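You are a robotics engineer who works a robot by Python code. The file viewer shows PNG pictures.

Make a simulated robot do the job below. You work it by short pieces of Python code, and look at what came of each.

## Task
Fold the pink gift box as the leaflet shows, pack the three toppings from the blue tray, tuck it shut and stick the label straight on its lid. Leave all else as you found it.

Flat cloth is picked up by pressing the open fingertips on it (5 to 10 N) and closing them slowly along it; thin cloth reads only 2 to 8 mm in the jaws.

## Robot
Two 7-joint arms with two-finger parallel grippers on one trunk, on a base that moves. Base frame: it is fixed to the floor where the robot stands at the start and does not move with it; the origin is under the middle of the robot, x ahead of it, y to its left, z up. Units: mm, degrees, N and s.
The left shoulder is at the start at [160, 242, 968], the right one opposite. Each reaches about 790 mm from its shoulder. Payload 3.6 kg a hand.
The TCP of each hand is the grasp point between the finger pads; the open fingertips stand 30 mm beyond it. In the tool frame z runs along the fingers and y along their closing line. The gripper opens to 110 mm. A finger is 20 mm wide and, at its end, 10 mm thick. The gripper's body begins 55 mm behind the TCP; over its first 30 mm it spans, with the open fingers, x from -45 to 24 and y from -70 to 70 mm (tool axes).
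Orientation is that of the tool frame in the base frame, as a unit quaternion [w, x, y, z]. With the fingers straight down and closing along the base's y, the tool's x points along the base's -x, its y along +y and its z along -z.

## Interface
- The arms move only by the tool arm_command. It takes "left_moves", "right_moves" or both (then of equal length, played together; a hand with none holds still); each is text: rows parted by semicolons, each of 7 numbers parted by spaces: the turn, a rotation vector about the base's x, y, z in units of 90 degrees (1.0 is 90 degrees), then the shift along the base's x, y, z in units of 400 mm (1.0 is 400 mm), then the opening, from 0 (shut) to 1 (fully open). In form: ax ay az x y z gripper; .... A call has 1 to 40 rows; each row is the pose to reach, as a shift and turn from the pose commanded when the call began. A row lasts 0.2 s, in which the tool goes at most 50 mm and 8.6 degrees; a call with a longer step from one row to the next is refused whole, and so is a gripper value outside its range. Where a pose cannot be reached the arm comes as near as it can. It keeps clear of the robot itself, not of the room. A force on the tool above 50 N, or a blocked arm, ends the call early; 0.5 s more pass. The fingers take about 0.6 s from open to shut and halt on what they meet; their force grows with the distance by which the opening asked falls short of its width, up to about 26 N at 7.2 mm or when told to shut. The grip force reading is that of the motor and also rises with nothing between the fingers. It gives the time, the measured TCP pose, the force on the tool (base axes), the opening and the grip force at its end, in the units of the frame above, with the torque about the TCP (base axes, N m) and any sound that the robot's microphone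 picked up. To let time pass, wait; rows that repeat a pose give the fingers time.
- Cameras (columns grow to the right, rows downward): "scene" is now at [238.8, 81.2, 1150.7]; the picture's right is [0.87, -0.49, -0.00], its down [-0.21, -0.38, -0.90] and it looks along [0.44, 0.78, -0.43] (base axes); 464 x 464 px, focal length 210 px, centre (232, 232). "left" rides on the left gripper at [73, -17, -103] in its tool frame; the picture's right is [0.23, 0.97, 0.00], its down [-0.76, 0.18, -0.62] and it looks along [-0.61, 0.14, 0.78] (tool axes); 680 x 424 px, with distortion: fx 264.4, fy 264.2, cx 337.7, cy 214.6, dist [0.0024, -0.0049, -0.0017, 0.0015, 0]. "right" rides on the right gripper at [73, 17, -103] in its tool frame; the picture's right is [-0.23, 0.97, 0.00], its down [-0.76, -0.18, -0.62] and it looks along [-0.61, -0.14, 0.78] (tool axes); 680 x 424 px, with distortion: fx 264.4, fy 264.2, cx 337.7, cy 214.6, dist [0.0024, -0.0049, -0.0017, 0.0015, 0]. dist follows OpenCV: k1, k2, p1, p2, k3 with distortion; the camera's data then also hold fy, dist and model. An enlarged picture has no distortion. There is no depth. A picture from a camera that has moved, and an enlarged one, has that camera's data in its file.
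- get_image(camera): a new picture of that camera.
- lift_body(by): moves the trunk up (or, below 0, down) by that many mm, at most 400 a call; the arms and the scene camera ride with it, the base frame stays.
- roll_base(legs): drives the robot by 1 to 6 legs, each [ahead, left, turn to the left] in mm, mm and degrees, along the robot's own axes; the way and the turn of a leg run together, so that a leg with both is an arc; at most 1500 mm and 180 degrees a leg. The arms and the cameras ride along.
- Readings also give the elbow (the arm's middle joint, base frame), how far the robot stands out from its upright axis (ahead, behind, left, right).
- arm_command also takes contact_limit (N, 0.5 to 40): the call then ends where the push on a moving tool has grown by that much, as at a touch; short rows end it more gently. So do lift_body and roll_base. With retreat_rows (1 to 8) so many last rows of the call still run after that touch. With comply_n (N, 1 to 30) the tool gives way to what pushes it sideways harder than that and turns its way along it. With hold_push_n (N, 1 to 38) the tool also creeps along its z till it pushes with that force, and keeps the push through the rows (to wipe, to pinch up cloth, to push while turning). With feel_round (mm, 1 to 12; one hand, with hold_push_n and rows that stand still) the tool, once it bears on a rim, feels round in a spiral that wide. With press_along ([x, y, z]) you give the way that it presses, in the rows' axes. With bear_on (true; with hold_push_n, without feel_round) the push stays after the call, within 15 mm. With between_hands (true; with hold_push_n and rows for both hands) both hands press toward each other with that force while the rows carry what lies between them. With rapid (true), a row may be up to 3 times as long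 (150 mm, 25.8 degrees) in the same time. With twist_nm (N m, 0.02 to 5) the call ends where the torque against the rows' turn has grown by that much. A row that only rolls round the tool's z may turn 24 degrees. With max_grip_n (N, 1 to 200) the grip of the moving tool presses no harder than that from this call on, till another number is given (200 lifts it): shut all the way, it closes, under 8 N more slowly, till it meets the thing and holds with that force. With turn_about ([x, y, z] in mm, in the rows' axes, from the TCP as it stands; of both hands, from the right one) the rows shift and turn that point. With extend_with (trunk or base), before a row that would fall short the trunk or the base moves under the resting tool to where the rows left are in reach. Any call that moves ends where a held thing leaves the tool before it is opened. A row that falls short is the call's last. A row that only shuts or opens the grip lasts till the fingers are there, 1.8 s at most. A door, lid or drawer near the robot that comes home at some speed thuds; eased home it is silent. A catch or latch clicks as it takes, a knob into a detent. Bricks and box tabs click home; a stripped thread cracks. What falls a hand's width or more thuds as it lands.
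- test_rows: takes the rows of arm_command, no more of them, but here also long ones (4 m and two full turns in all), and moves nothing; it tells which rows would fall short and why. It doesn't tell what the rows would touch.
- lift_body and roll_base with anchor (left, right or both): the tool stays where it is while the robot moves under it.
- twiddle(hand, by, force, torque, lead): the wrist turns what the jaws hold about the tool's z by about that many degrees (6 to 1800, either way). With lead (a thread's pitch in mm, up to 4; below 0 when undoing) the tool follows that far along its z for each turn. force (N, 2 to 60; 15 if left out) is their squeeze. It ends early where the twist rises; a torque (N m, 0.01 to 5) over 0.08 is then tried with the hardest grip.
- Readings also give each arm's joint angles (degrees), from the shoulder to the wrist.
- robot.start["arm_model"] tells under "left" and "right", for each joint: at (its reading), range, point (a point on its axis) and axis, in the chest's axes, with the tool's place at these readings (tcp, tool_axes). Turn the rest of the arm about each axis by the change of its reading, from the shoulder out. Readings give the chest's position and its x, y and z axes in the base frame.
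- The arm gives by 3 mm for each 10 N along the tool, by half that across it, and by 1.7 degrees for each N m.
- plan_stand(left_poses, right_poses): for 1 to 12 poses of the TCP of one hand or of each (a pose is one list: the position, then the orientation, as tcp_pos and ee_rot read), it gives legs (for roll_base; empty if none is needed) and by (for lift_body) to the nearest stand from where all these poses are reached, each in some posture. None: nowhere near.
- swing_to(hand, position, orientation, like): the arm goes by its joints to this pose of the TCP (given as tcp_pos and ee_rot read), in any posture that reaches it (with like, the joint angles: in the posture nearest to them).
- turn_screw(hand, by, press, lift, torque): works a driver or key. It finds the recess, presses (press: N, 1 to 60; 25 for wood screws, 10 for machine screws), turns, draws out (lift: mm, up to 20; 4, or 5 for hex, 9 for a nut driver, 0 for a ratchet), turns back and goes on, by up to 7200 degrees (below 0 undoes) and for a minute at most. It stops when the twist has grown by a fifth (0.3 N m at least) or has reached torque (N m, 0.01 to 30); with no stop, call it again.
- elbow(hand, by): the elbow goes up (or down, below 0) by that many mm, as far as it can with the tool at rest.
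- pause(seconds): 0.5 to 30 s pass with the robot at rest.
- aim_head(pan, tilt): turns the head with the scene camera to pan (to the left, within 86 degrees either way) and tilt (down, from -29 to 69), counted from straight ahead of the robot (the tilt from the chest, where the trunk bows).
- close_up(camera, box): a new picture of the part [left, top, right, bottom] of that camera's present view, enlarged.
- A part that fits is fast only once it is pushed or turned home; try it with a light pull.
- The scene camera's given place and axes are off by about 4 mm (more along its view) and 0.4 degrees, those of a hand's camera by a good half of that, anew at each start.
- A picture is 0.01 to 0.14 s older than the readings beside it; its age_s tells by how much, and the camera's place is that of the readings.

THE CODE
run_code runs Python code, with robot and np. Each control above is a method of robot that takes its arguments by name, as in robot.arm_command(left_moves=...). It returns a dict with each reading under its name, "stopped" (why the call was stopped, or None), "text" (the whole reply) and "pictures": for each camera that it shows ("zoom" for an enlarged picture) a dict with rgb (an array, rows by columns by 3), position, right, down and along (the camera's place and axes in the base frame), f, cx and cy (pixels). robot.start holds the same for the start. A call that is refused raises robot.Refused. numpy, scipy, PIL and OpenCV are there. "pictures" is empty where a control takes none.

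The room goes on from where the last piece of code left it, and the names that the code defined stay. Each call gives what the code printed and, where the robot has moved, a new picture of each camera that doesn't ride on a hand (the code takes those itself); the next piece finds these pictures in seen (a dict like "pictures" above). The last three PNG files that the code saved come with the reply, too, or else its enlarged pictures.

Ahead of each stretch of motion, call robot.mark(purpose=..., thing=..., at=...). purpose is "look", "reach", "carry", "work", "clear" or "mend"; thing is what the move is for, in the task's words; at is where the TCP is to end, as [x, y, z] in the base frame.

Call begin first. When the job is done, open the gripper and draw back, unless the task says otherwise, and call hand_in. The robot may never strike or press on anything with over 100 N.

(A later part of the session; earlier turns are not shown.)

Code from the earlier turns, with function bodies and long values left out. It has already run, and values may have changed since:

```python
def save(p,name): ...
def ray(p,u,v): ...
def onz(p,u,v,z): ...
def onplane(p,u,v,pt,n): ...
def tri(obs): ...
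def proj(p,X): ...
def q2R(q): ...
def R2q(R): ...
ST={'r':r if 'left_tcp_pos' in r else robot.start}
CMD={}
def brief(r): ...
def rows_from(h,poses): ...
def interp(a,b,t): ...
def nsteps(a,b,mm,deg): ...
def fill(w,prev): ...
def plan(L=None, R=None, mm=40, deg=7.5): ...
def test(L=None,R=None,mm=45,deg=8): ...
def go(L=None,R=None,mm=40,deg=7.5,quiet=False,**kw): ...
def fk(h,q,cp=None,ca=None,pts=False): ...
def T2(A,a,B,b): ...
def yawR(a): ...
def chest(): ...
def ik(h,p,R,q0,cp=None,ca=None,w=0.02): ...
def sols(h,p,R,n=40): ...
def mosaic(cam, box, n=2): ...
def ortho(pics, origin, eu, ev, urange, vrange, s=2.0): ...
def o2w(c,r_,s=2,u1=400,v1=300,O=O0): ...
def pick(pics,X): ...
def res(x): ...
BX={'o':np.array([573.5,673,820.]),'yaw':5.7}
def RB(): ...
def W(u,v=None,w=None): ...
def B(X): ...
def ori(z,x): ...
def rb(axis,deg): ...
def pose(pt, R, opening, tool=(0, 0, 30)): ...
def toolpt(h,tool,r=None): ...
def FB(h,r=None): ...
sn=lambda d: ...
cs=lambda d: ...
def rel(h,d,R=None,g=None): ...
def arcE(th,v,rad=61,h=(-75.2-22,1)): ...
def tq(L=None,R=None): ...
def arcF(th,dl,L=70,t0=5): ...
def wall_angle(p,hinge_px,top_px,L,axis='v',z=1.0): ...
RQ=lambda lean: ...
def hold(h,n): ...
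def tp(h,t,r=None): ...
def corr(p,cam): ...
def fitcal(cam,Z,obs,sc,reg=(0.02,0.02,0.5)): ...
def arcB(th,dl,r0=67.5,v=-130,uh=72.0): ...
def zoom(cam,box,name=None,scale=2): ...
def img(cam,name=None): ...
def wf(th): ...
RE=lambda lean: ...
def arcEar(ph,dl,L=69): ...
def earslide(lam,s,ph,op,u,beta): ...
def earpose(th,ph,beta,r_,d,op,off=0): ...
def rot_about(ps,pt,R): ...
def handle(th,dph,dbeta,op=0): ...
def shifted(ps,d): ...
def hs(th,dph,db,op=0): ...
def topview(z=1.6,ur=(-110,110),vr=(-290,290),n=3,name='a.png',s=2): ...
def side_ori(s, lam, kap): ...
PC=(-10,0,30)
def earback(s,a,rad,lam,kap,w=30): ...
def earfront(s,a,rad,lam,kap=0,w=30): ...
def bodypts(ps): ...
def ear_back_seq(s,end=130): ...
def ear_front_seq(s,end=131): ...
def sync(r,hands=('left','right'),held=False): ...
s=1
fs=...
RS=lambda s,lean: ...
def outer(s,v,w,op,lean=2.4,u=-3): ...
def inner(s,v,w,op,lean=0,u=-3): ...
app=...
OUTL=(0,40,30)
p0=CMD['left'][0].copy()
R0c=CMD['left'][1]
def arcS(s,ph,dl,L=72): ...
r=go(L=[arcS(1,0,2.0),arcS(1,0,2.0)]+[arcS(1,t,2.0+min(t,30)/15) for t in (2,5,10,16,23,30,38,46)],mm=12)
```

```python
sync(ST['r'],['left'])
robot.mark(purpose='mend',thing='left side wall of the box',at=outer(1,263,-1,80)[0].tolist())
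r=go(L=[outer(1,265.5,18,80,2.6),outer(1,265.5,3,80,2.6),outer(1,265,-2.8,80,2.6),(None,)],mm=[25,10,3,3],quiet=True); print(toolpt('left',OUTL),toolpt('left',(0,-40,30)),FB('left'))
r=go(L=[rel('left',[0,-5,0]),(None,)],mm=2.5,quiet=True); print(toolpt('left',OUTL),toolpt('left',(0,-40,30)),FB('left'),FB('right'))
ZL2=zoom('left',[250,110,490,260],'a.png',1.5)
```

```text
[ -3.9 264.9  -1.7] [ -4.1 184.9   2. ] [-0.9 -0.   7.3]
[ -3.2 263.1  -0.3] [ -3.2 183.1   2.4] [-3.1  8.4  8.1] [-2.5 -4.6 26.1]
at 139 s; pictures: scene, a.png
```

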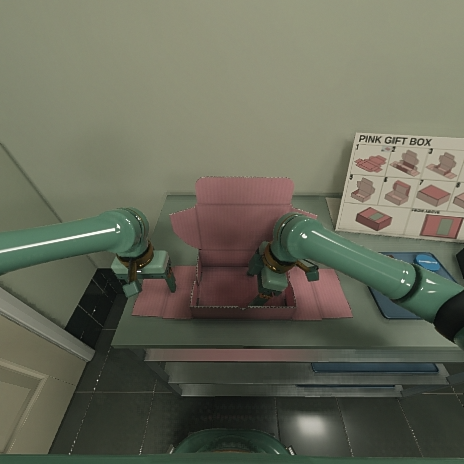

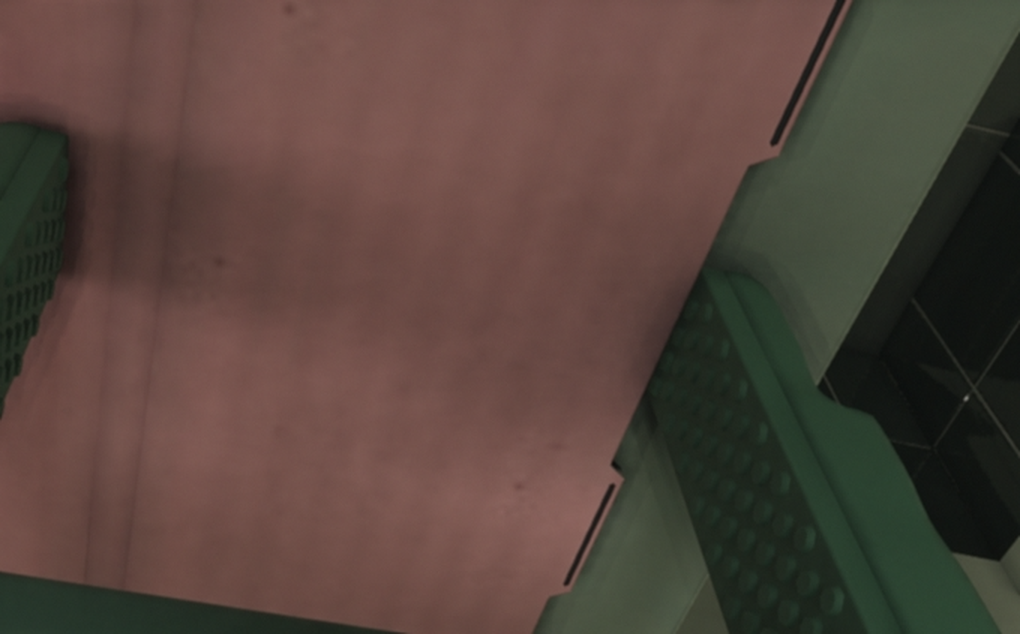

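```python
p0=CMD['left'][0].copy(); R0c=CMD['left'][1]
def arcS(s,ph,dl,L=72): return (p0+RB().apply([0,-s*(L-(L-dl)*cs(ph)),(L-dl)*sn(ph)+2.2]),R0c,80/110)
r=go(L=[arcS(1,t,t/20) for t in (0,1.5,4,7,11,16)],mm=12)
print(toolpt('left',OUTL),FB('left'),FB('right'))
ZL2=zoom('left',[250,110,490,260],'a.png',1.5)
```

```text
!! left is 4.5 off its aim
t=140.9 stopped=None
 left p=[528.4, 890.5, 871.2] z=[-0.0, -0.03, -1.0] y=[-0.1, 0.99, -0.03] F=[-1.1, 9.0, 2.1] T=[0.37, 0.07, 0.05] open=81.9 grip=5.4
 right p=[549.3, 638.0, 854.6] z=[-0.03, 0.34, -0.94] y=[-1.0, -0.09, 0.0] F=[-2.2, -5.8, 25.9] T=[-0.14, -0.08, -0.02] open=85.2 grip=0.1
  >left joints allow a turn about the tool's z of: [280.0, -80.0]
[ -3.5 261.4  19. ] [-0.3  9.1  2.1] [-2.7 -5.6 25.9]
at 141 s; pictures: scene, a.png
```

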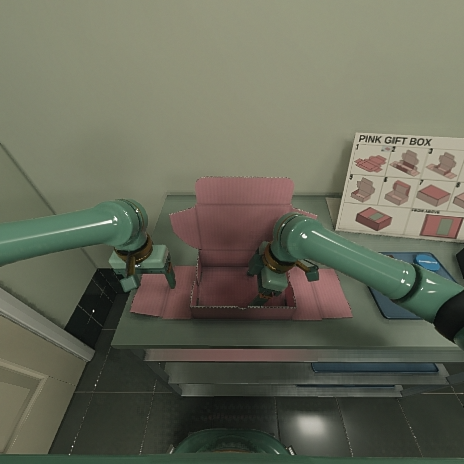

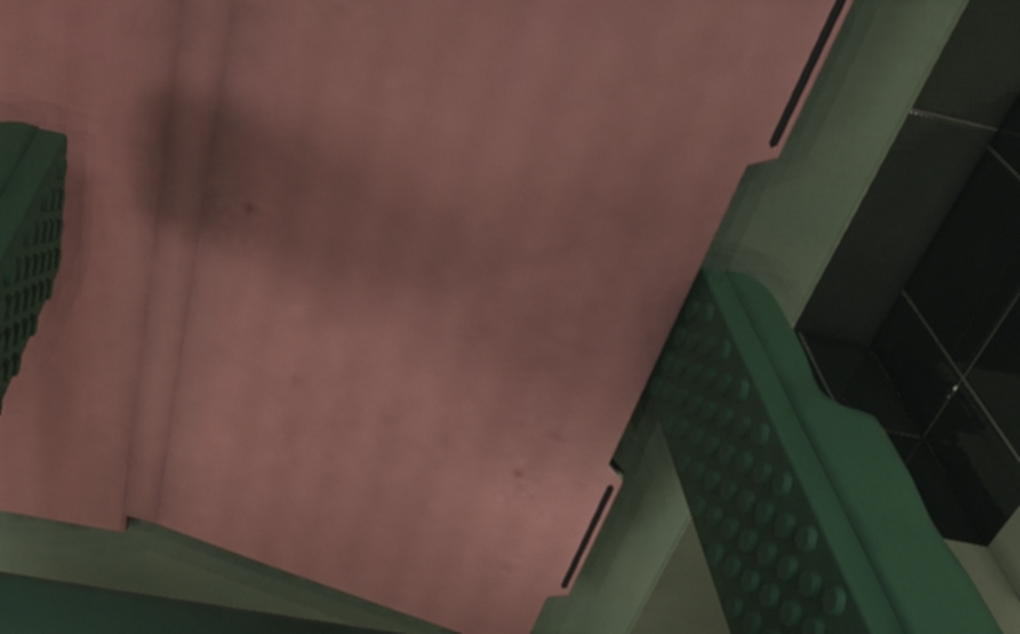

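```python
seq=[arcS(1,23,1.2),arcS(1,30,1.8),arcS(1,38,2.5),outer(1,232,46,80),outer(1,221,50,74),outer(1,209,71,58),outer(1,182,92,40,1),outer(1,156,104,32,0),outer(1,127,109,32,0),outer(1,98,108,32,0)]
seq2=[outer(1,72,100,32,0),outer(1,62,87,30,0),outer(1,60,77,26,0)]
print(tq(L=seq+seq2))
robot.mark(purpose='work',thing='left side wall of the box (fold up)',at=seq[-1][0].tolist())
r=go(L=seq,mm=13)
print(toolpt('left',(0,16,30)),FB('left'),FB('right'))
pL2=img('left','a.png'); Zb2=zoom('scene',[120,190,270,340],'b.png')
```

```text
every row is in reach
t=144.9 stopped=None
 left p=[541.4, 751.5, 957.5] z=[-0.0, -0.0, -1.0] y=[-0.1, 1.0, 0.0] F=[0.4, -0.3, 0.1] T=[-0.02, -0.01, 0.0] open=31.5 grip=0.1
 right p=[550.9, 637.1, 854.0] z=[-0.03, 0.34, -0.94] y=[-1.0, -0.09, 0.0] F=[-2.8, -5.1, 25.2] T=[-0.15, -0.09, -0.08] open=85.3 grip=0.0
  >left joints allow a turn about the tool's z of: [320.0, -100.0]
[ -3.1  98.7 106.5] [ 0.4 -0.3  0.1] [-3.3 -4.8 25.2]
at 145 s; pictures: scene, a.png, b.png
```

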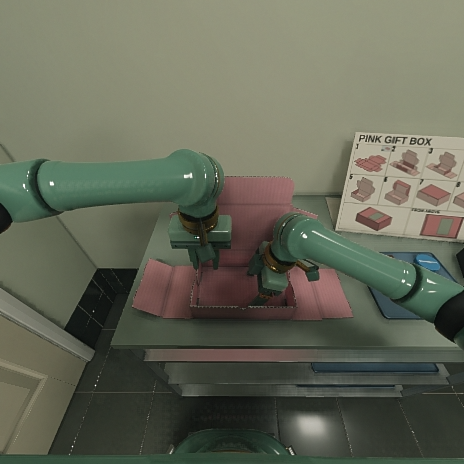

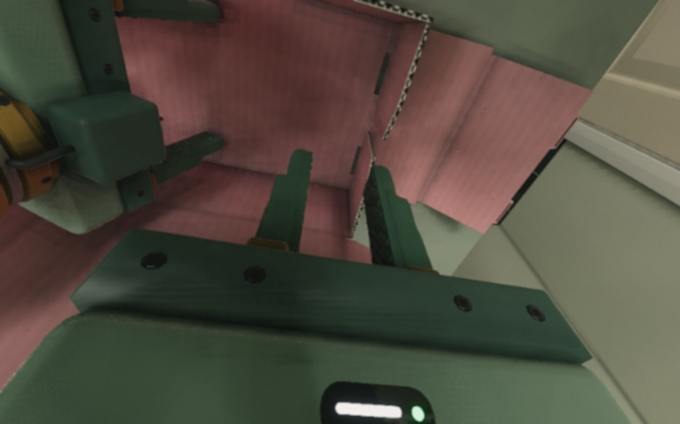

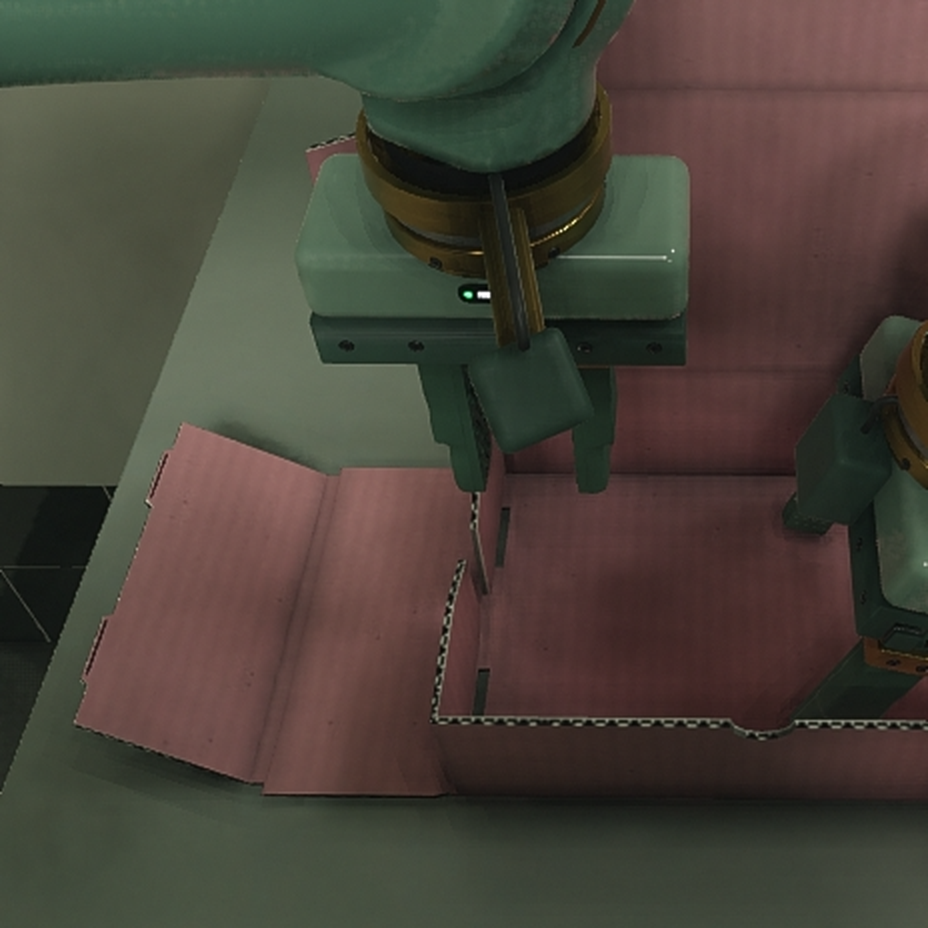

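```python
ZL2=zoom('left',[330,0,630,250],'a.png',1.5)
for n,(a_,b_) in dict(tipF=((591,91),(76,721)),tipB=((484,233),(183,424)),rollF=((493,48),(263,794))).items():
    X,e=tri([(pL2,*a_),(Zb2,b_[0]/2,b_[1]/2)]); print(n,B(X),e)
z3=W(0,0,1.8)[2]
print('L slot',B(onz(pL2,388,53,z3)),B(onz(pL2,377,95,z3)),B(onz(pL2,358,147,z3)),'roll',B(onz(pL2,493,48,z3)))
print('S slot',B(onz(Zb2,484/2,669/2,z3)),B(onz(Zb2,500/2,567/2,z3)),B(onz(Zb2,505/2,508/2,z3)),'roll',B(onz(Zb2,263/2,794/2,z3)),B(onz(Zb2,343/2,468/2,z3)))
```

```text
tipF [-72.8 235.2  55.7] [2.5, 2.5]
tipB [ 54.2 235.3  57.6] [2.6, 2.6]
rollF [-80.3 177.7  17.5] [1.3, 1.3]
L slot [-59.3 107.5   1.8] [-28.5 109.1   1.8] [ 19.9 106.6   1.8] roll [-80.9 184.3   1.8]
S slot [-21.9 107.6   1.8] [ 25.1 106.5   1.8] [ 55.2 107.7   1.8] roll [-73.1 184.3   1.8] [ 76.2 184.1   1.8]
at 145 s; pictures: a.png
```

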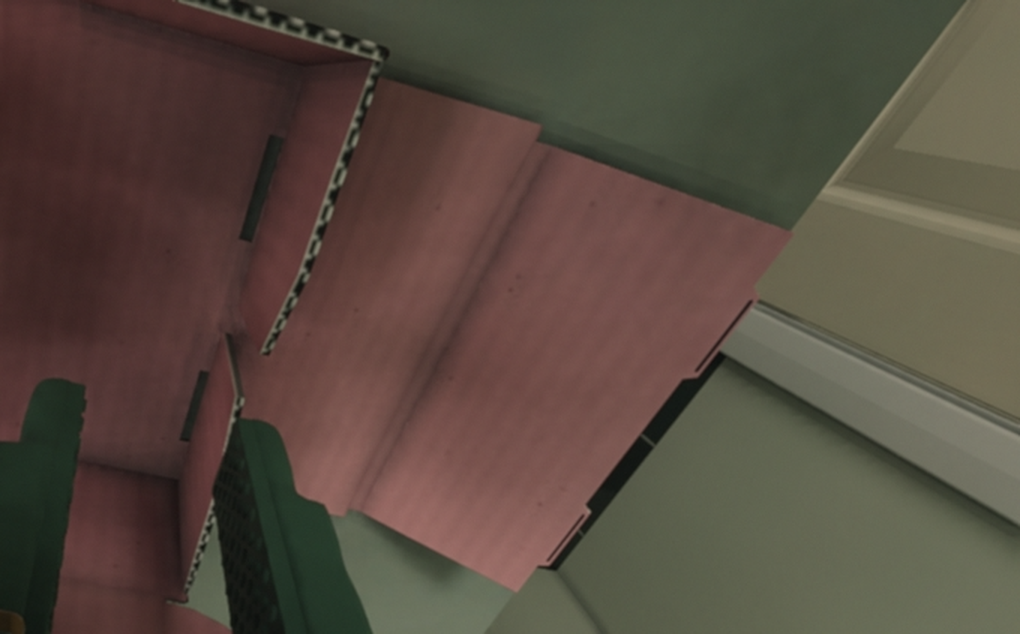

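```python
def circ(p,px,c,L):
    o,d=ray(p,*px); o=B(o); d=RB().inv().apply(d); a=np.array([o[1]-c[0],o[2]-c[1]]); b=d[1:]
    ts=np.roots([b@b,2*a@b,a@a-L*L]); return [(o+t.real*d).round(1).tolist() for t in ts]
print(circ(Zb2,(38,360.5),(187.5,1),72),circ(Zb2,(91.5,212),(187.5,1),72))
print(circ(pL2,(591,91),(187.5,1),72),circ(pL2,(484,233),(187.5,1),72))
def atu(p,px,u): return B(onplane(p,*px,W(u,0,0),RB().apply([1,0,0])))
print(atu(Zb2,(38,360.5),-66.5),atu(Zb2,(91.5,212),69.5))
```

```text
[[-50.8, 258.4, 13.6], [-68.1, 240.1, 50.2]] [[91.5, 258.4, 13.7], [63.4, 240.2, 50.1]]
[[-73.7, 250.2, 36.4], [-74.3, 227.8, 60.6]] [[56.2, 240.2, 50.4], [56.2, 240.2, 50.4]]
[-66.5 241.8  46.8] [ 69.5 244.2  42.1]
at 145 s; pictures: none, as the robot has not moved
```

```python
BX['o']=W(1,-1.0,0)
HS=114.7
app=[outer(1,190,100,70,22),outer(1,262,62,110,50),outer(1,258,26,110,62),outer(1,225,16,110,62),outer(1,204,11.5,110,62)]
lift=[outer(1,HS+90*cs(a),90*sn(a),110,62) for a in (12,18,24,30)]
rise=[outer(1,176,44,110,64),outer(1,155,38,110,66)]+[outer(1,HS+55*cs(b)+1.5*sn(b),55*sn(b)-1.5*cs(b),110,t) for b,t in((60,69),(75,72),(90,72))]
print(tq(L=app),tq(L=app[2:]+lift+rise))
robot.mark(purpose='mend',thing='left side wall of the box',at=app[-1][0].tolist())
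r=go(L=app,mm=[40,40,25,18,10],quiet=True); print(r['stopped'],toolpt('left',(0,55,30)),FB('left'))
robot.mark(purpose='work',thing='left side wall of the box (fold up)',at=rise[-1][0].tolist())
r=go(L=lift,mm=12); print(toolpt('left',(0,55,30)),FB('left'),FB('right'))
pL2=img('left','a.png'); Zb2=zoom('scene',[100,190,260,350],'b.png')
```

```text
every row is in reach every row is in reach
None [ -2.2 206.3  11.5] [-1.6  2.3  0.1]
t=149.5 stopped=None
 left p=[530.8, 863.6, 928.2] z=[0.08, -0.88, -0.47] y=[-0.04, 0.47, -0.88] F=[-0.4, 1.3, 0.2] T=[0.09, 0.03, 0.04] open=109.9 grip=0.0
 right p=[551.0, 637.2, 854.0] z=[-0.03, 0.34, -0.94] y=[-1.0, -0.09, 0.0] F=[-3.7, -5.5, 25.3] T=[-0.17, -0.1, -0.11] open=85.3 grip=0.1
  >left joints allow a turn about the tool's z of: [270.0, -160.0]
[ -4.3 195.8  44.6] [-0.3  1.3  0.2] [-4.2 -5.1 25.3]
at 149 s; pictures: scene, a.png, b.png
```

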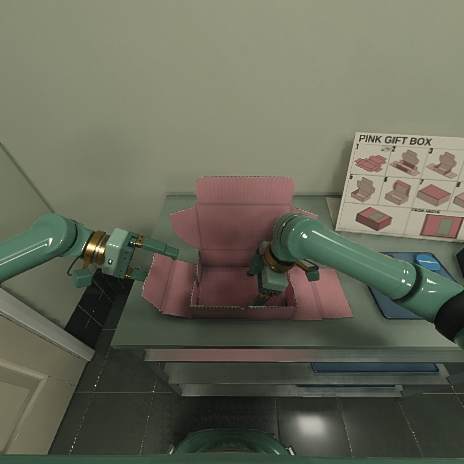

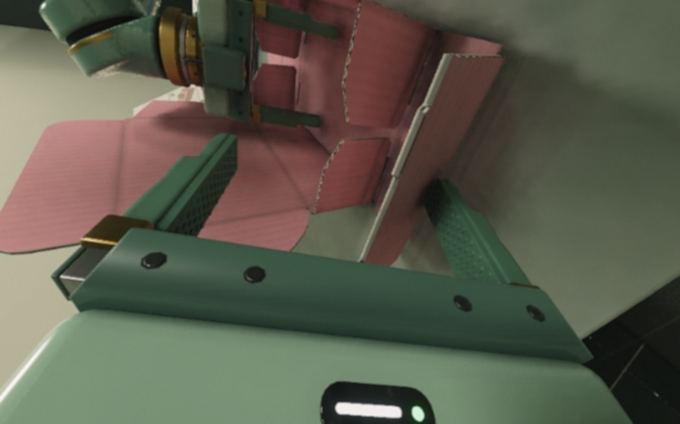

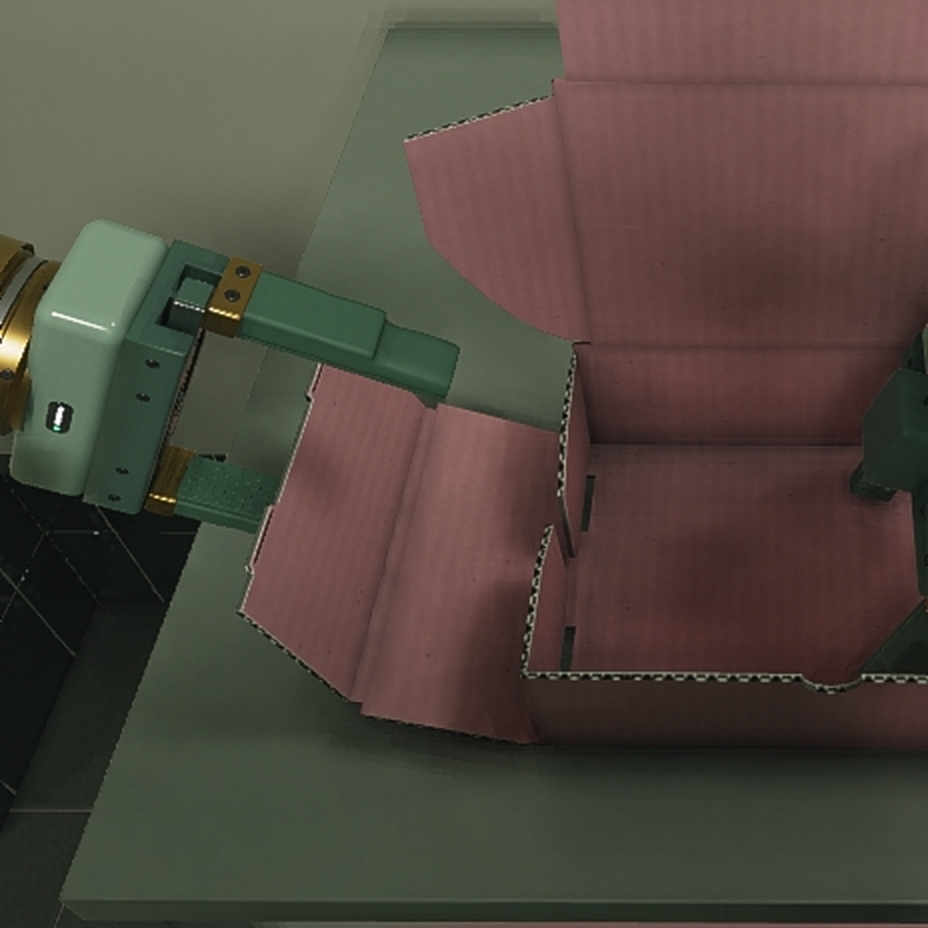

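```python
up=[outer(1,HS+92*cs(a),92*sn(a),110,t) for a,t in((42,63),(56,64),(70,65),(84,66))]+[outer(1,HS+93*cs(100),93*sn(100)+3,110,66),(None,)]
r=go(L=up,mm=14,quiet=True); print(r['stopped'],toolpt('left',(0,55,30)),FB('left'),FB('right'))
Zb1=zoom('scene',[130,190,280,340],'b.png')
r=go(L=[outer(1,135,90,110,68),outer(1,165,68,110,72),outer(1,172,45,110,76)],mm=20); print(toolpt('left',(0,55,30)),FB('left'),FB('right'))
pL2=img('left','a.png'); Zb2=zoom('scene',[130,190,280,340],'c.png')
```

```text
None [ -3.4 102.1  94.1] [0.  4.9 1.1] [-3.  -4.2 26.3]
t=153.6 stopped=None
 left p=[532.8, 859.0, 927.7] z=[0.08, -0.96, -0.25] y=[-0.02, 0.25, -0.97] F=[-0.3, 5.7, 4.3] T=[0.43, 0.07, -0.02] open=109.2 grip=0.1
 right p=[551.0, 637.3, 854.0] z=[-0.03, 0.34, -0.94] y=[-1.0, -0.09, 0.0] F=[-3.5, -5.5, 25.8] T=[-0.12, -0.02, -0.07] open=85.3 grip=0.1
  >left joints allow a turn about the tool's z of: [270.0, -160.0]
[ -2.8 176.5  45.9] [0.2 5.7 4.3] [-4.  -5.2 25.8]
at 154 s; pictures: scene, b.png, a.png, c.png
```

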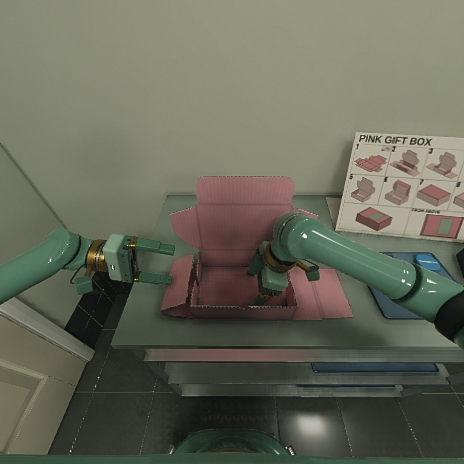

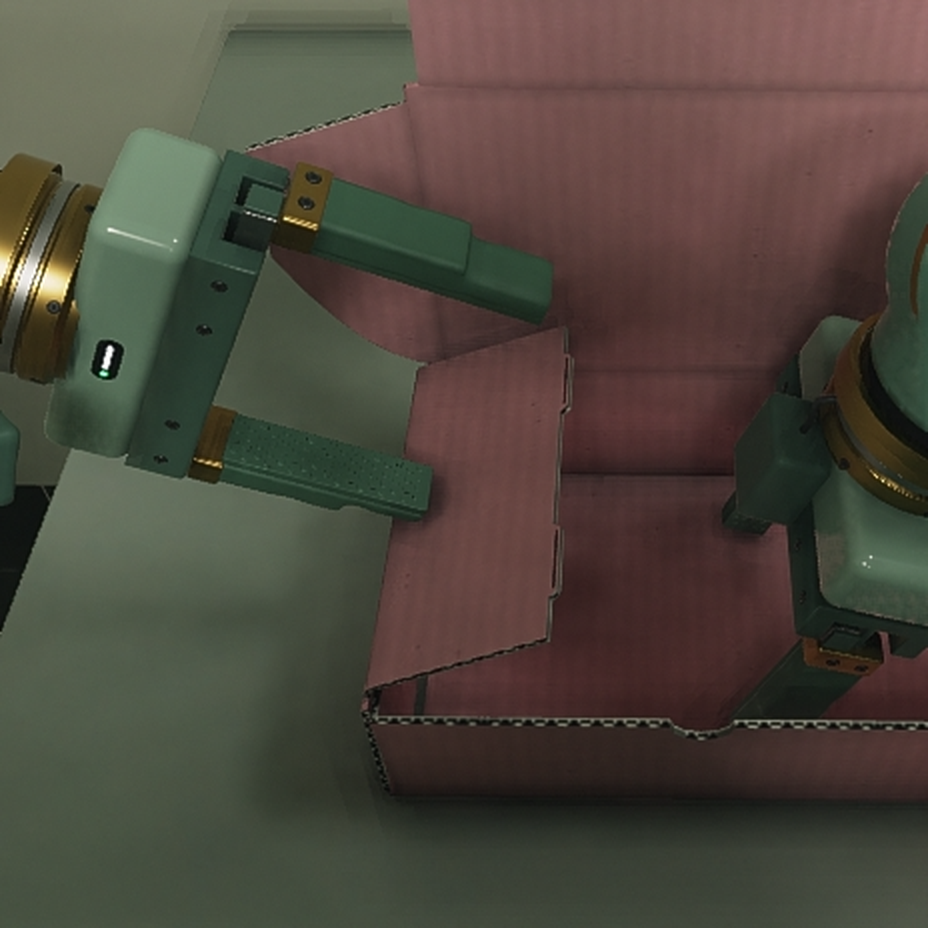

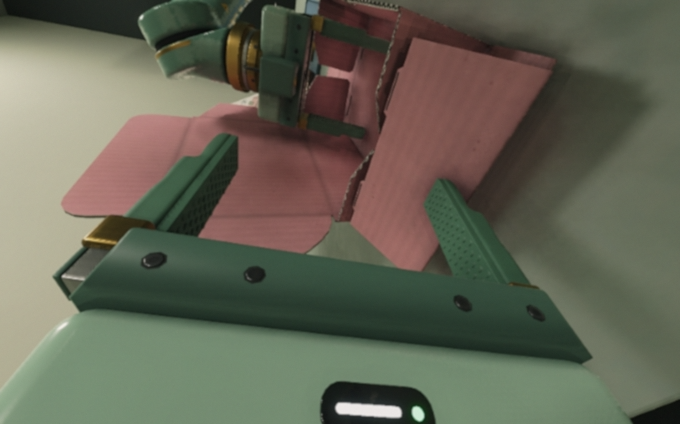

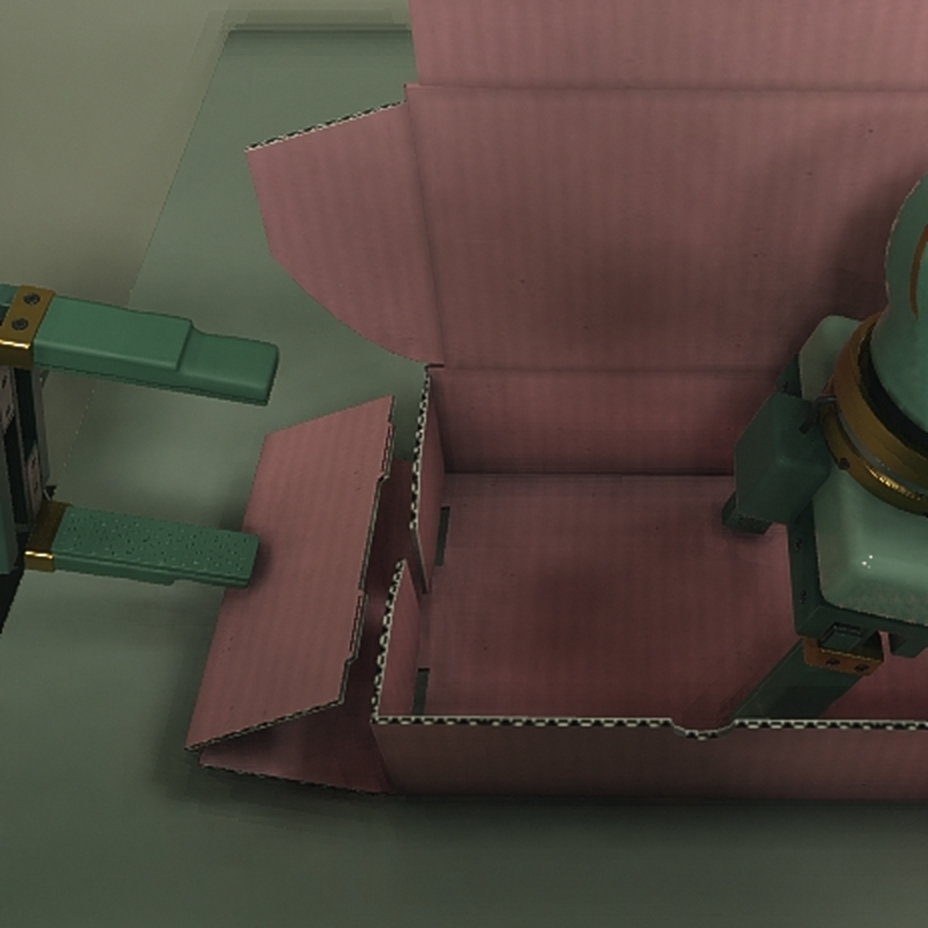

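```python
robot.mark(purpose='clear',thing='left side wall of the box',at=outer(1,200,52,110,76)[0].tolist())
r=go(L=[outer(1,180,60,110,76),outer(1,202,55,110,76)],mm=14); print(toolpt('left',(0,55,30)),FB('left'),FB('right'))
pL2=img('left','a.png'); Zb2=zoom('scene',[130,190,280,340],'c.png')
```

```text
t=154.8 stopped=None
 left p=[530.5, 885.0, 935.5] z=[0.08, -0.97, -0.24] y=[-0.02, 0.24, -0.97] F=[-0.7, 0.0, -0.5] T=[-0.02, 0.01, 0.02] open=109.8 grip=0.1
 right p=[551.0, 637.2, 854.0] z=[-0.03, 0.34, -0.94] y=[-1.0, -0.09, 0.0] F=[-3.3, -4.0, 25.0] T=[-0.11, -0.1, -0.03] open=85.3 grip=0.2
  >left joints allow a turn about the tool's z of: [270.0, -150.0]
[ -2.8 201.7  53.9] [-0.7  0.1 -0.5] [-3.6 -3.7 25. ]
at 155 s; pictures: scene, a.png, c.png
```

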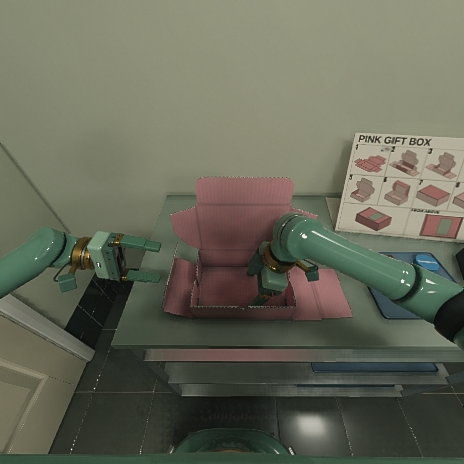

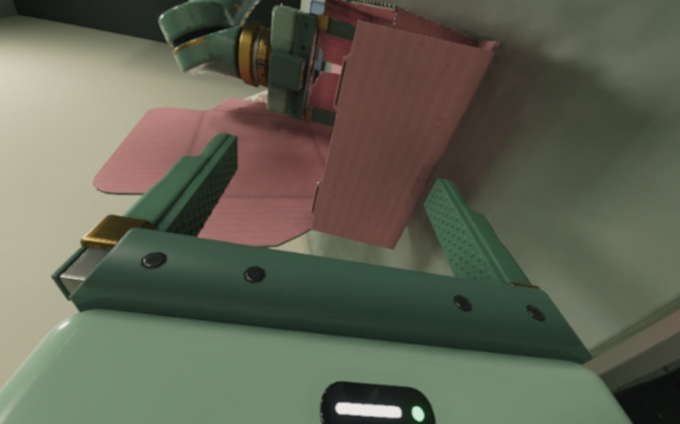

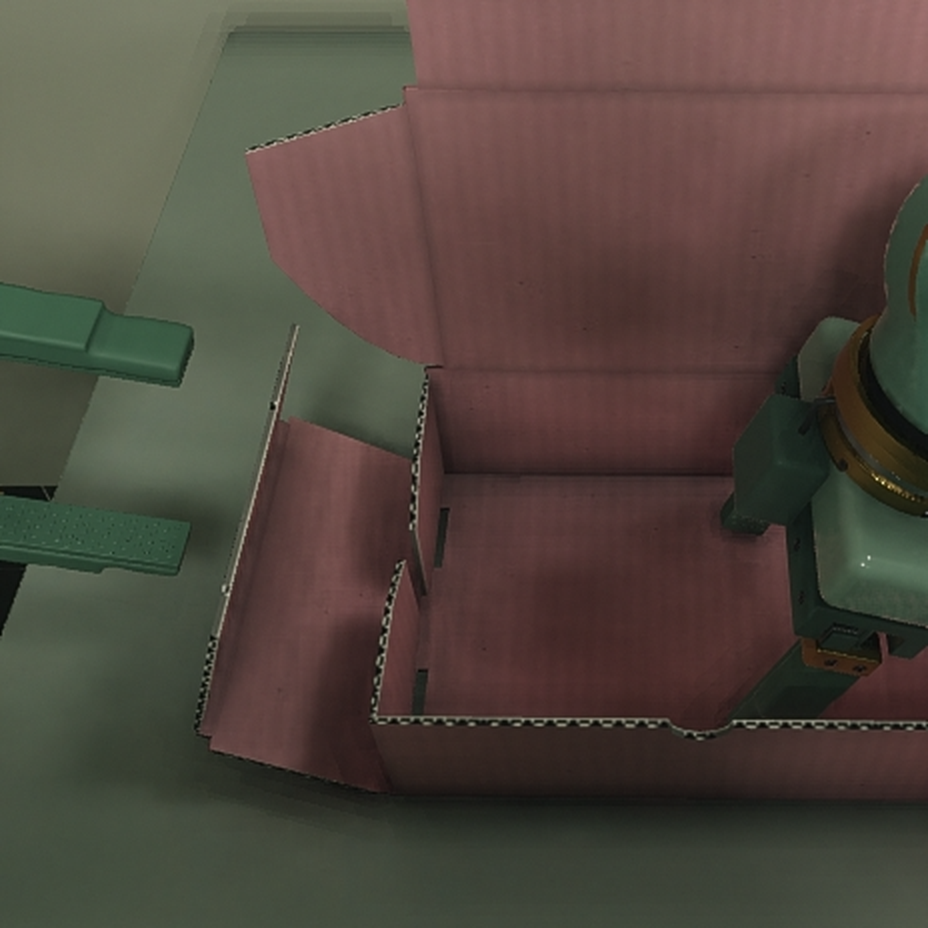

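```python
print('roll',atu(Zb2,(105,374),-74.5),atu(Zb2,(144.5,210),75.5),circ(Zb2,(105,374),(114.7,1),71))
print('tip',atu(Zb2,(106.5,318.5),-67.5),atu(Zb2,(148,162.5),68.5))
z3=W(0,0,1.8)[2]
print('S slot',B(onz(Zb2,422/2,669/2,z3)),B(onz(Zb2,438/2,567/2,z3)),B(onz(Zb2,444/2,508/2,z3)))
```

```text
roll [-74.5 173.1  41.9] [ 75.5 175.3  37.4] [[-57.8, 185.6, 5.0], [-74.0, 173.5, 40.8]]
tip [-67.5 158.8 107.6] [ 68.5 158.1 107.2]
S slot [-22.8 108.9   1.8] [ 24.4 107.8   1.8] [ 54.5 108.5   1.8]
at 155 s; pictures: none, as the robot has not moved
```

```python
seq=[outer(1,195,28,110,76),outer(1,180,22,110,76),outer(1,160,24,110,76)]+[outer(1,HS+2+52*cs(b)+1.5*sn(b),52*sn(b)-1.5*cs(b),110,t) for b,t in((45,74),(60,71),(75,66),(90,61))]+[(None,),(None,)]
print(tq(L=seq))
robot.mark(purpose='work',thing='left side wall of the box (fold up)',at=seq[6][0].tolist())
r=go(L=seq,mm=[22,16,14]+[13]*6); print(toolpt('left',(0,55,30)),FB('left'),FB('right'))
pL2=img('left','a.png'); Zb2=zoom('scene',[150,220,270,340],'c.png')
```

```text
every row is in reach
t=158.1 stopped=None
 left p=[540.1, 786.6, 934.3] z=[0.08, -0.87, -0.49] y=[-0.04, 0.49, -0.87] F=[-0.3, 0.5, -1.2] T=[0.11, 0.0, 0.04] open=109.9 grip=0.7
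 right p=[551.1, 637.3, 854.0] z=[-0.03, 0.34, -0.94] y=[-1.0, -0.08, -0.0] F=[-3.0, -5.4, 26.1] T=[-0.12, -0.06, -0.05] open=85.3 grip=0.1
  >left joints allow a turn about the tool's z of: [250.0, -160.0]
[ -1.9 119.5  50.7] [-0.3  0.5 -1.2] [-3.5 -5.1 26.1]
at 158 s; pictures: scene, a.png, c.png
```

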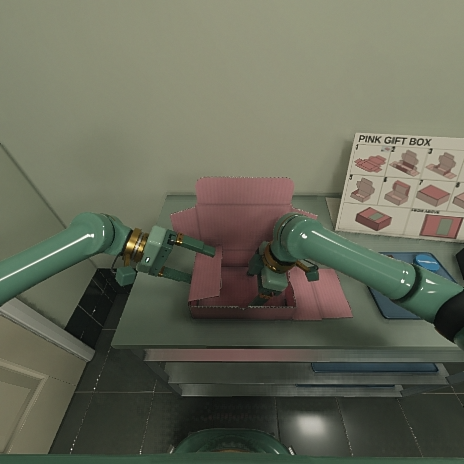

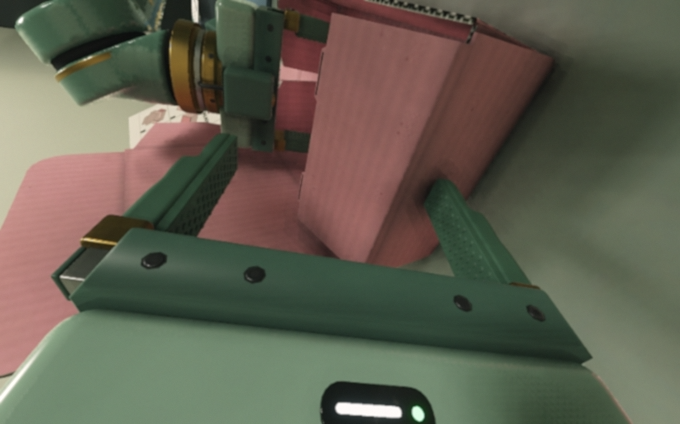

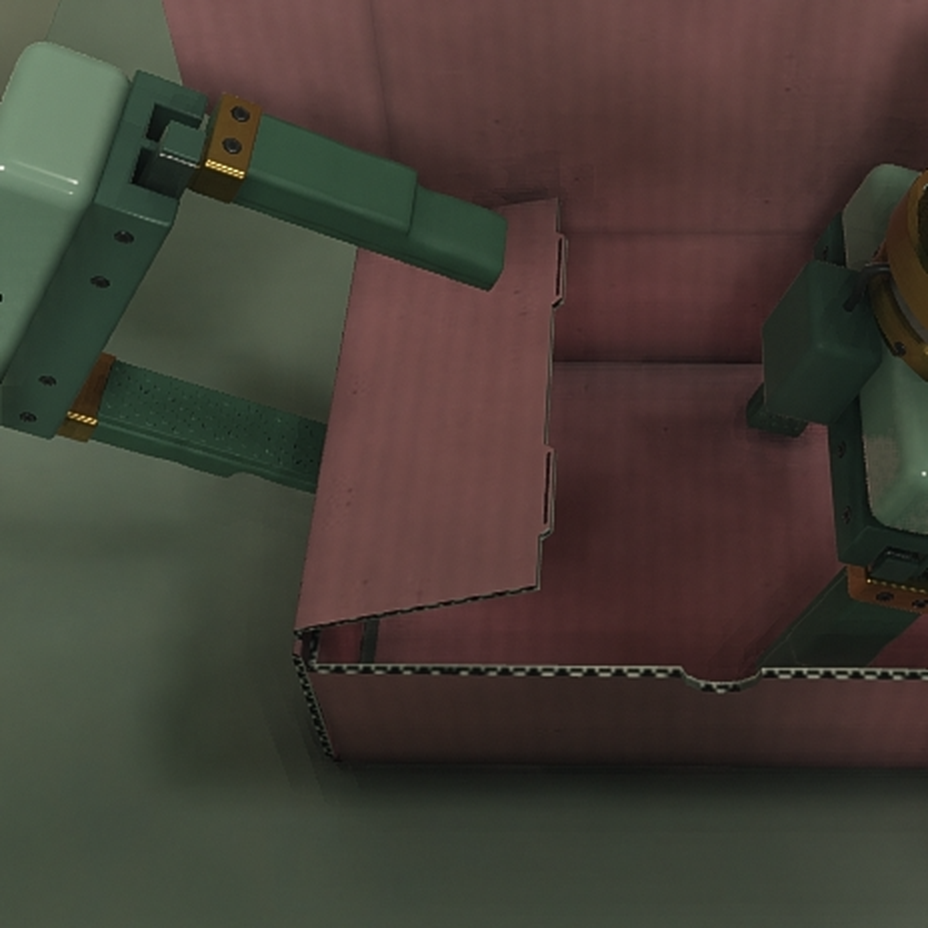

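```python
def rollpose(s,io,Aw,Av=116.8,d=50,dv=1.0,u=-1):
    hv=np.interp(io,[160,180,210,240,270],[112.5,111,109.5,108.8,108.7])+dv; hw=np.interp(io,[160,180,210,240,270],[74,74,73,72,71])
    C=np.array([hv+d*cs(io)+1.5*sn(io),hw+d*sn(io)-1.5*cs(io)]); A=np.array([Av,Aw])
    op=np.linalg.norm(A-C); tilt=np.degrees(np.arctan2(C[1]-A[1],A[0]-C[0]))
    return outer(s,Av,Aw,op,tilt,u)
ROLL=[(150,38),(165,35),(180,32),(195,30),(210,28),(225,26),(240,24)]
seq=[rollpose(1,*a_) for a_ in ROLL]
print([round(p[2]*110) for p in seq],tq(L=seq))
robot.mark(purpose='work',thing='left side wall of the box (roll over and lock)',at=outer(1,116.8,21,9,0)[0].tolist())
r=go(L=seq,mm=10,deg=5); print(toolpt('left',(0,r['left_opening']/2,30)),FB('left'),FB('right'))
pL2=img('left','a.png'); Zb2=zoom('scene',[150,220,270,340],'c.png')
```

```text
[77, 74, 70, 63, 55, 45, 34] every row is in reach
t=161.8 stopped=stopped in row 15 (left hand): the held thing left the tool; the commanded pose is now the measured one
 left p=[543.5, 775.7, 879.5] z=[0.01, -0.16, -0.99] y=[-0.09, 0.98, -0.16] F=[1.2, -3.6, -0.1] T=[-0.11, 0.02, 0.01] open=33.8 grip=1.2
 right p=[551.4, 636.9, 854.0] z=[-0.03, 0.35, -0.94] y=[-1.0, -0.08, 0.0] F=[-2.8, -3.8, 23.7] T=[-0.1, -0.12, -0.02] open=85.3 grip=0.0
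  >left joints allow a turn about the tool's z of: [300.0, -70.0]
  >stopped in row 15 (left hand): the held thing left the tool; the commanded pose is now the measured one
[  0.3 119.5  26.2] [ 0.9 -3.7 -0.1] [-3.1 -3.5 23.7]
at 162 s; pictures: scene, a.png, c.png
```

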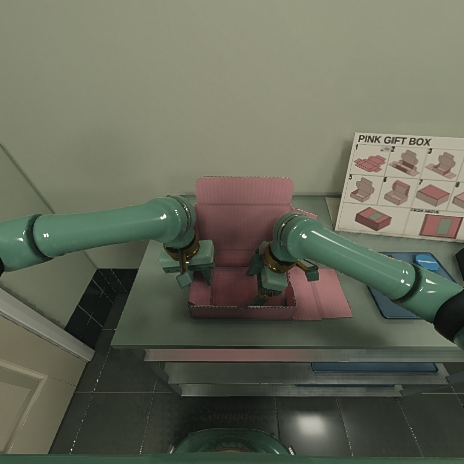

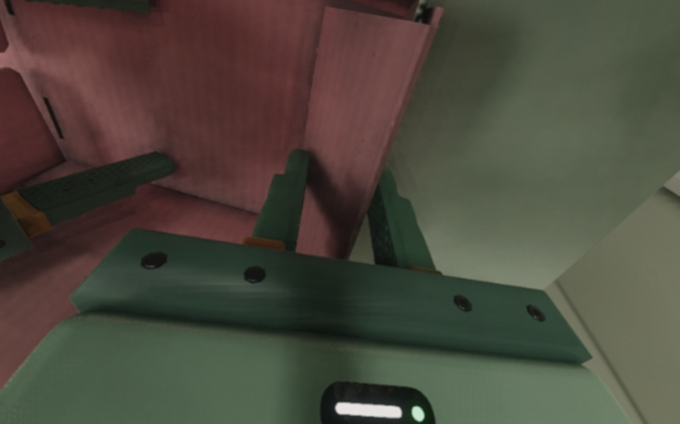

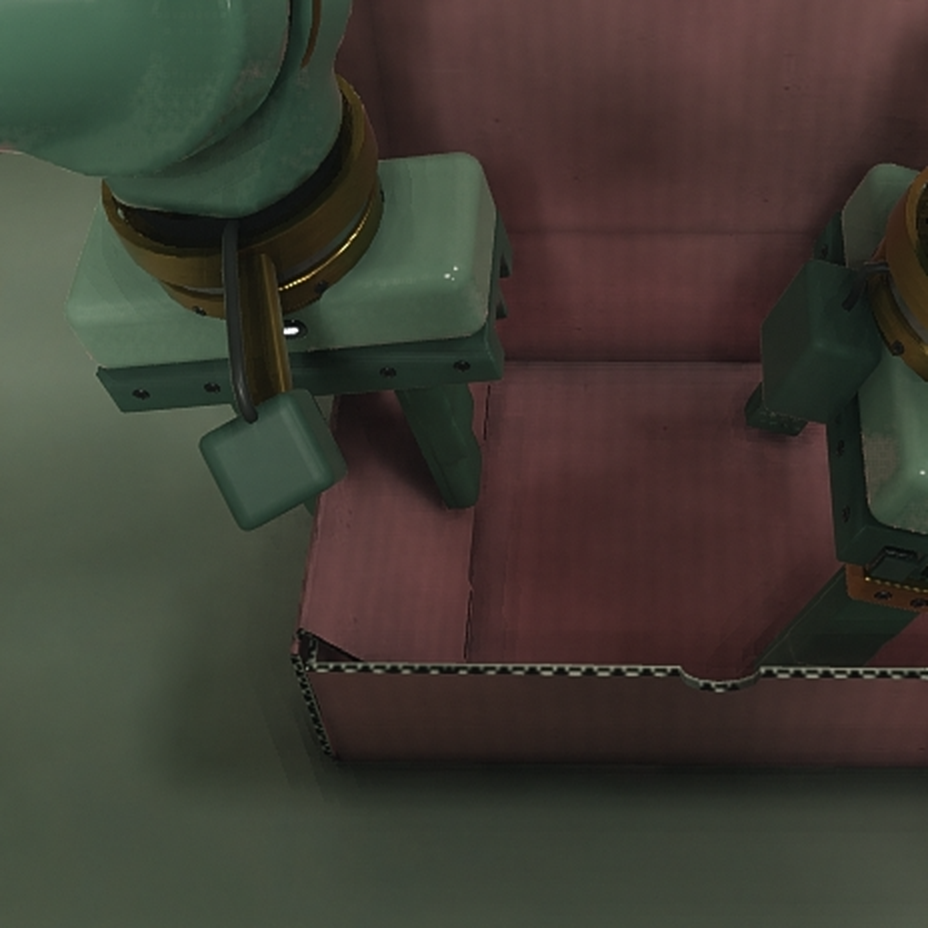

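```python
seq=[outer(1,117.3,23,26,5,-1),outer(1,117.2,22,19,2,-1),outer(1,117.0,21,13,0,-1),outer(1,116.8,21,9,0,-1)]
seq.append((seq[-1][0],seq[-1][1],0.0)); seq+=[(None,),(None,)]
r=go(L=seq,mm=6,deg=4); print(toolpt('left',(0,r['left_opening']/2,30)),FB('left'),FB('right'))
pL2=img('left','a.png'); Zb2=zoom('scene',[150,220,270,340],'c.png')
```

```text
t=163.7 stopped=None
 left p=[541.8, 782.4, 874.0] z=[0.0, -0.0, -1.0] y=[-0.09, 1.0, -0.0] F=[1.3, 2.5, 6.3] T=[0.18, 0.11, -0.03] open=8.8 grip=26.2
 right p=[551.4, 637.0, 854.0] z=[-0.03, 0.35, -0.94] y=[-1.0, -0.08, -0.0] F=[-0.5, -4.5, 25.9] T=[-0.14, -0.06, -0.09] open=85.3 grip=0.1
  >left joints allow a turn about the tool's z of: [300.0, -70.0]
[ -0.6 118.8  23. ] [1.5 2.4 6.3] [-0.9 -4.4 25.9]
at 164 s; pictures: scene, a.png, c.png
```

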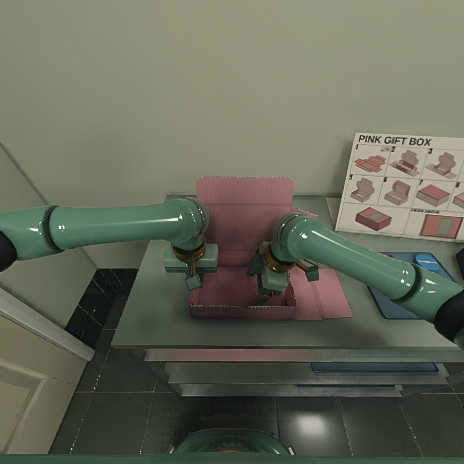

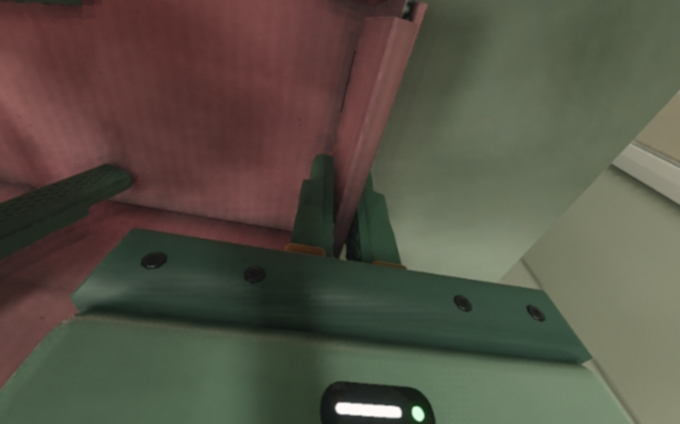

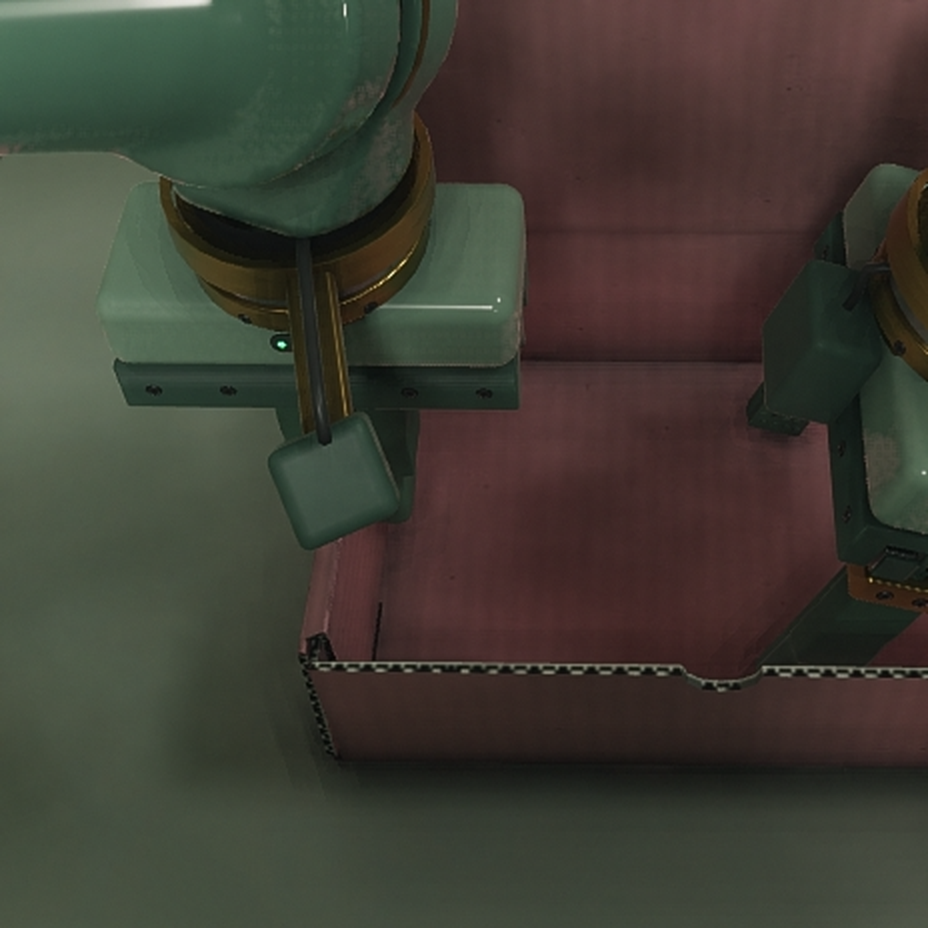

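```python
print(r['text']); print(r.keys())
ZL2=zoom('left',[290,0,450,160],'a.png',1.5)
Zb2=zoom('scene',[180,280,220,320],'b.png')
pR2=img('right','c.png')
```

```text
time_s: 163.7
left_tcp_pos: [541.8, 782.4, 874.0]
left_ee_rot: [0.002, -0.047, 0.999, -0.001]
left_force: [1.3, 2.5, 6.3]
left_mean force: [0.95, 1.78, 6.56]
left_ft_torque: [0.18, 0.11, -0.03]
left_opening: 8.8
left_gripper_force: 26.2
left_joint angles: [87.9, 28.2, -91.7, 106.3, 109.8, -103.6, 110.9]
left_elbow: [430.6, 1047.7, 1093.2]
right_tcp_pos: [551.4, 637.0, 854.0]
right_ee_rot: [-0.12, 0.724, -0.667, -0.129]
right_force: [-0.5, -4.5, 25.9]
right_mean force: [-0.4, -5.56, 25.71]
right_still pressing with: 25
right_ft_torque: [-0.14, -0.06, -0.09]
right_opening: 85.3
right_gripper_force: 0.1
right_joint angles: [61.1, 30.4, -64.7, 108.6, 97.8, -100.7, 9.5]
right_elbow: [449.9, 307.6, 985.9]
left joints allow a turn about the tool's z of: [300.0, -70.0]
trunk travel left (down, up): [-270.0, 493.0]
robot x, y, heading: [105.7, 651.1, 5.6]
stands out: [503.0, 304.0, 421.0, 447.0]
chest position: [167.4, 658.2, 1156.7]
chest axes: [[0.9799, 0.0968, -0.1745], [-0.0982, 0.9952, 0.0002], [0.1737, 0.017, 0.9846]]
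head pan, tilt: [0.1, 45.0]
dict_keys(['stopped', 'text', 'time_s', 'left_tcp_pos', 'left_ee_rot', 'left_force', 'left_mean force', 'left_ft_torque', 'left_opening', 'left_gripper_force', 'left_joint angles', 'left_elbow', 'right_tcp_pos', 'right_ee_rot', 'right_force', 'right_mean force', 'right_still pressing with', 'right_ft_torque', 'right_opening', 'right_gripper_force', 'right_joint angles', 'right_elbow', "left joints allow a turn about the tool's z of", 'trunk travel left (down, up)', 'robot x, y, heading', 'stands out', 'chest position', 'chest axes', 'head pan, tilt', 'pictures'])
at 164 s; pictures: a.png, b.png, c.png
```

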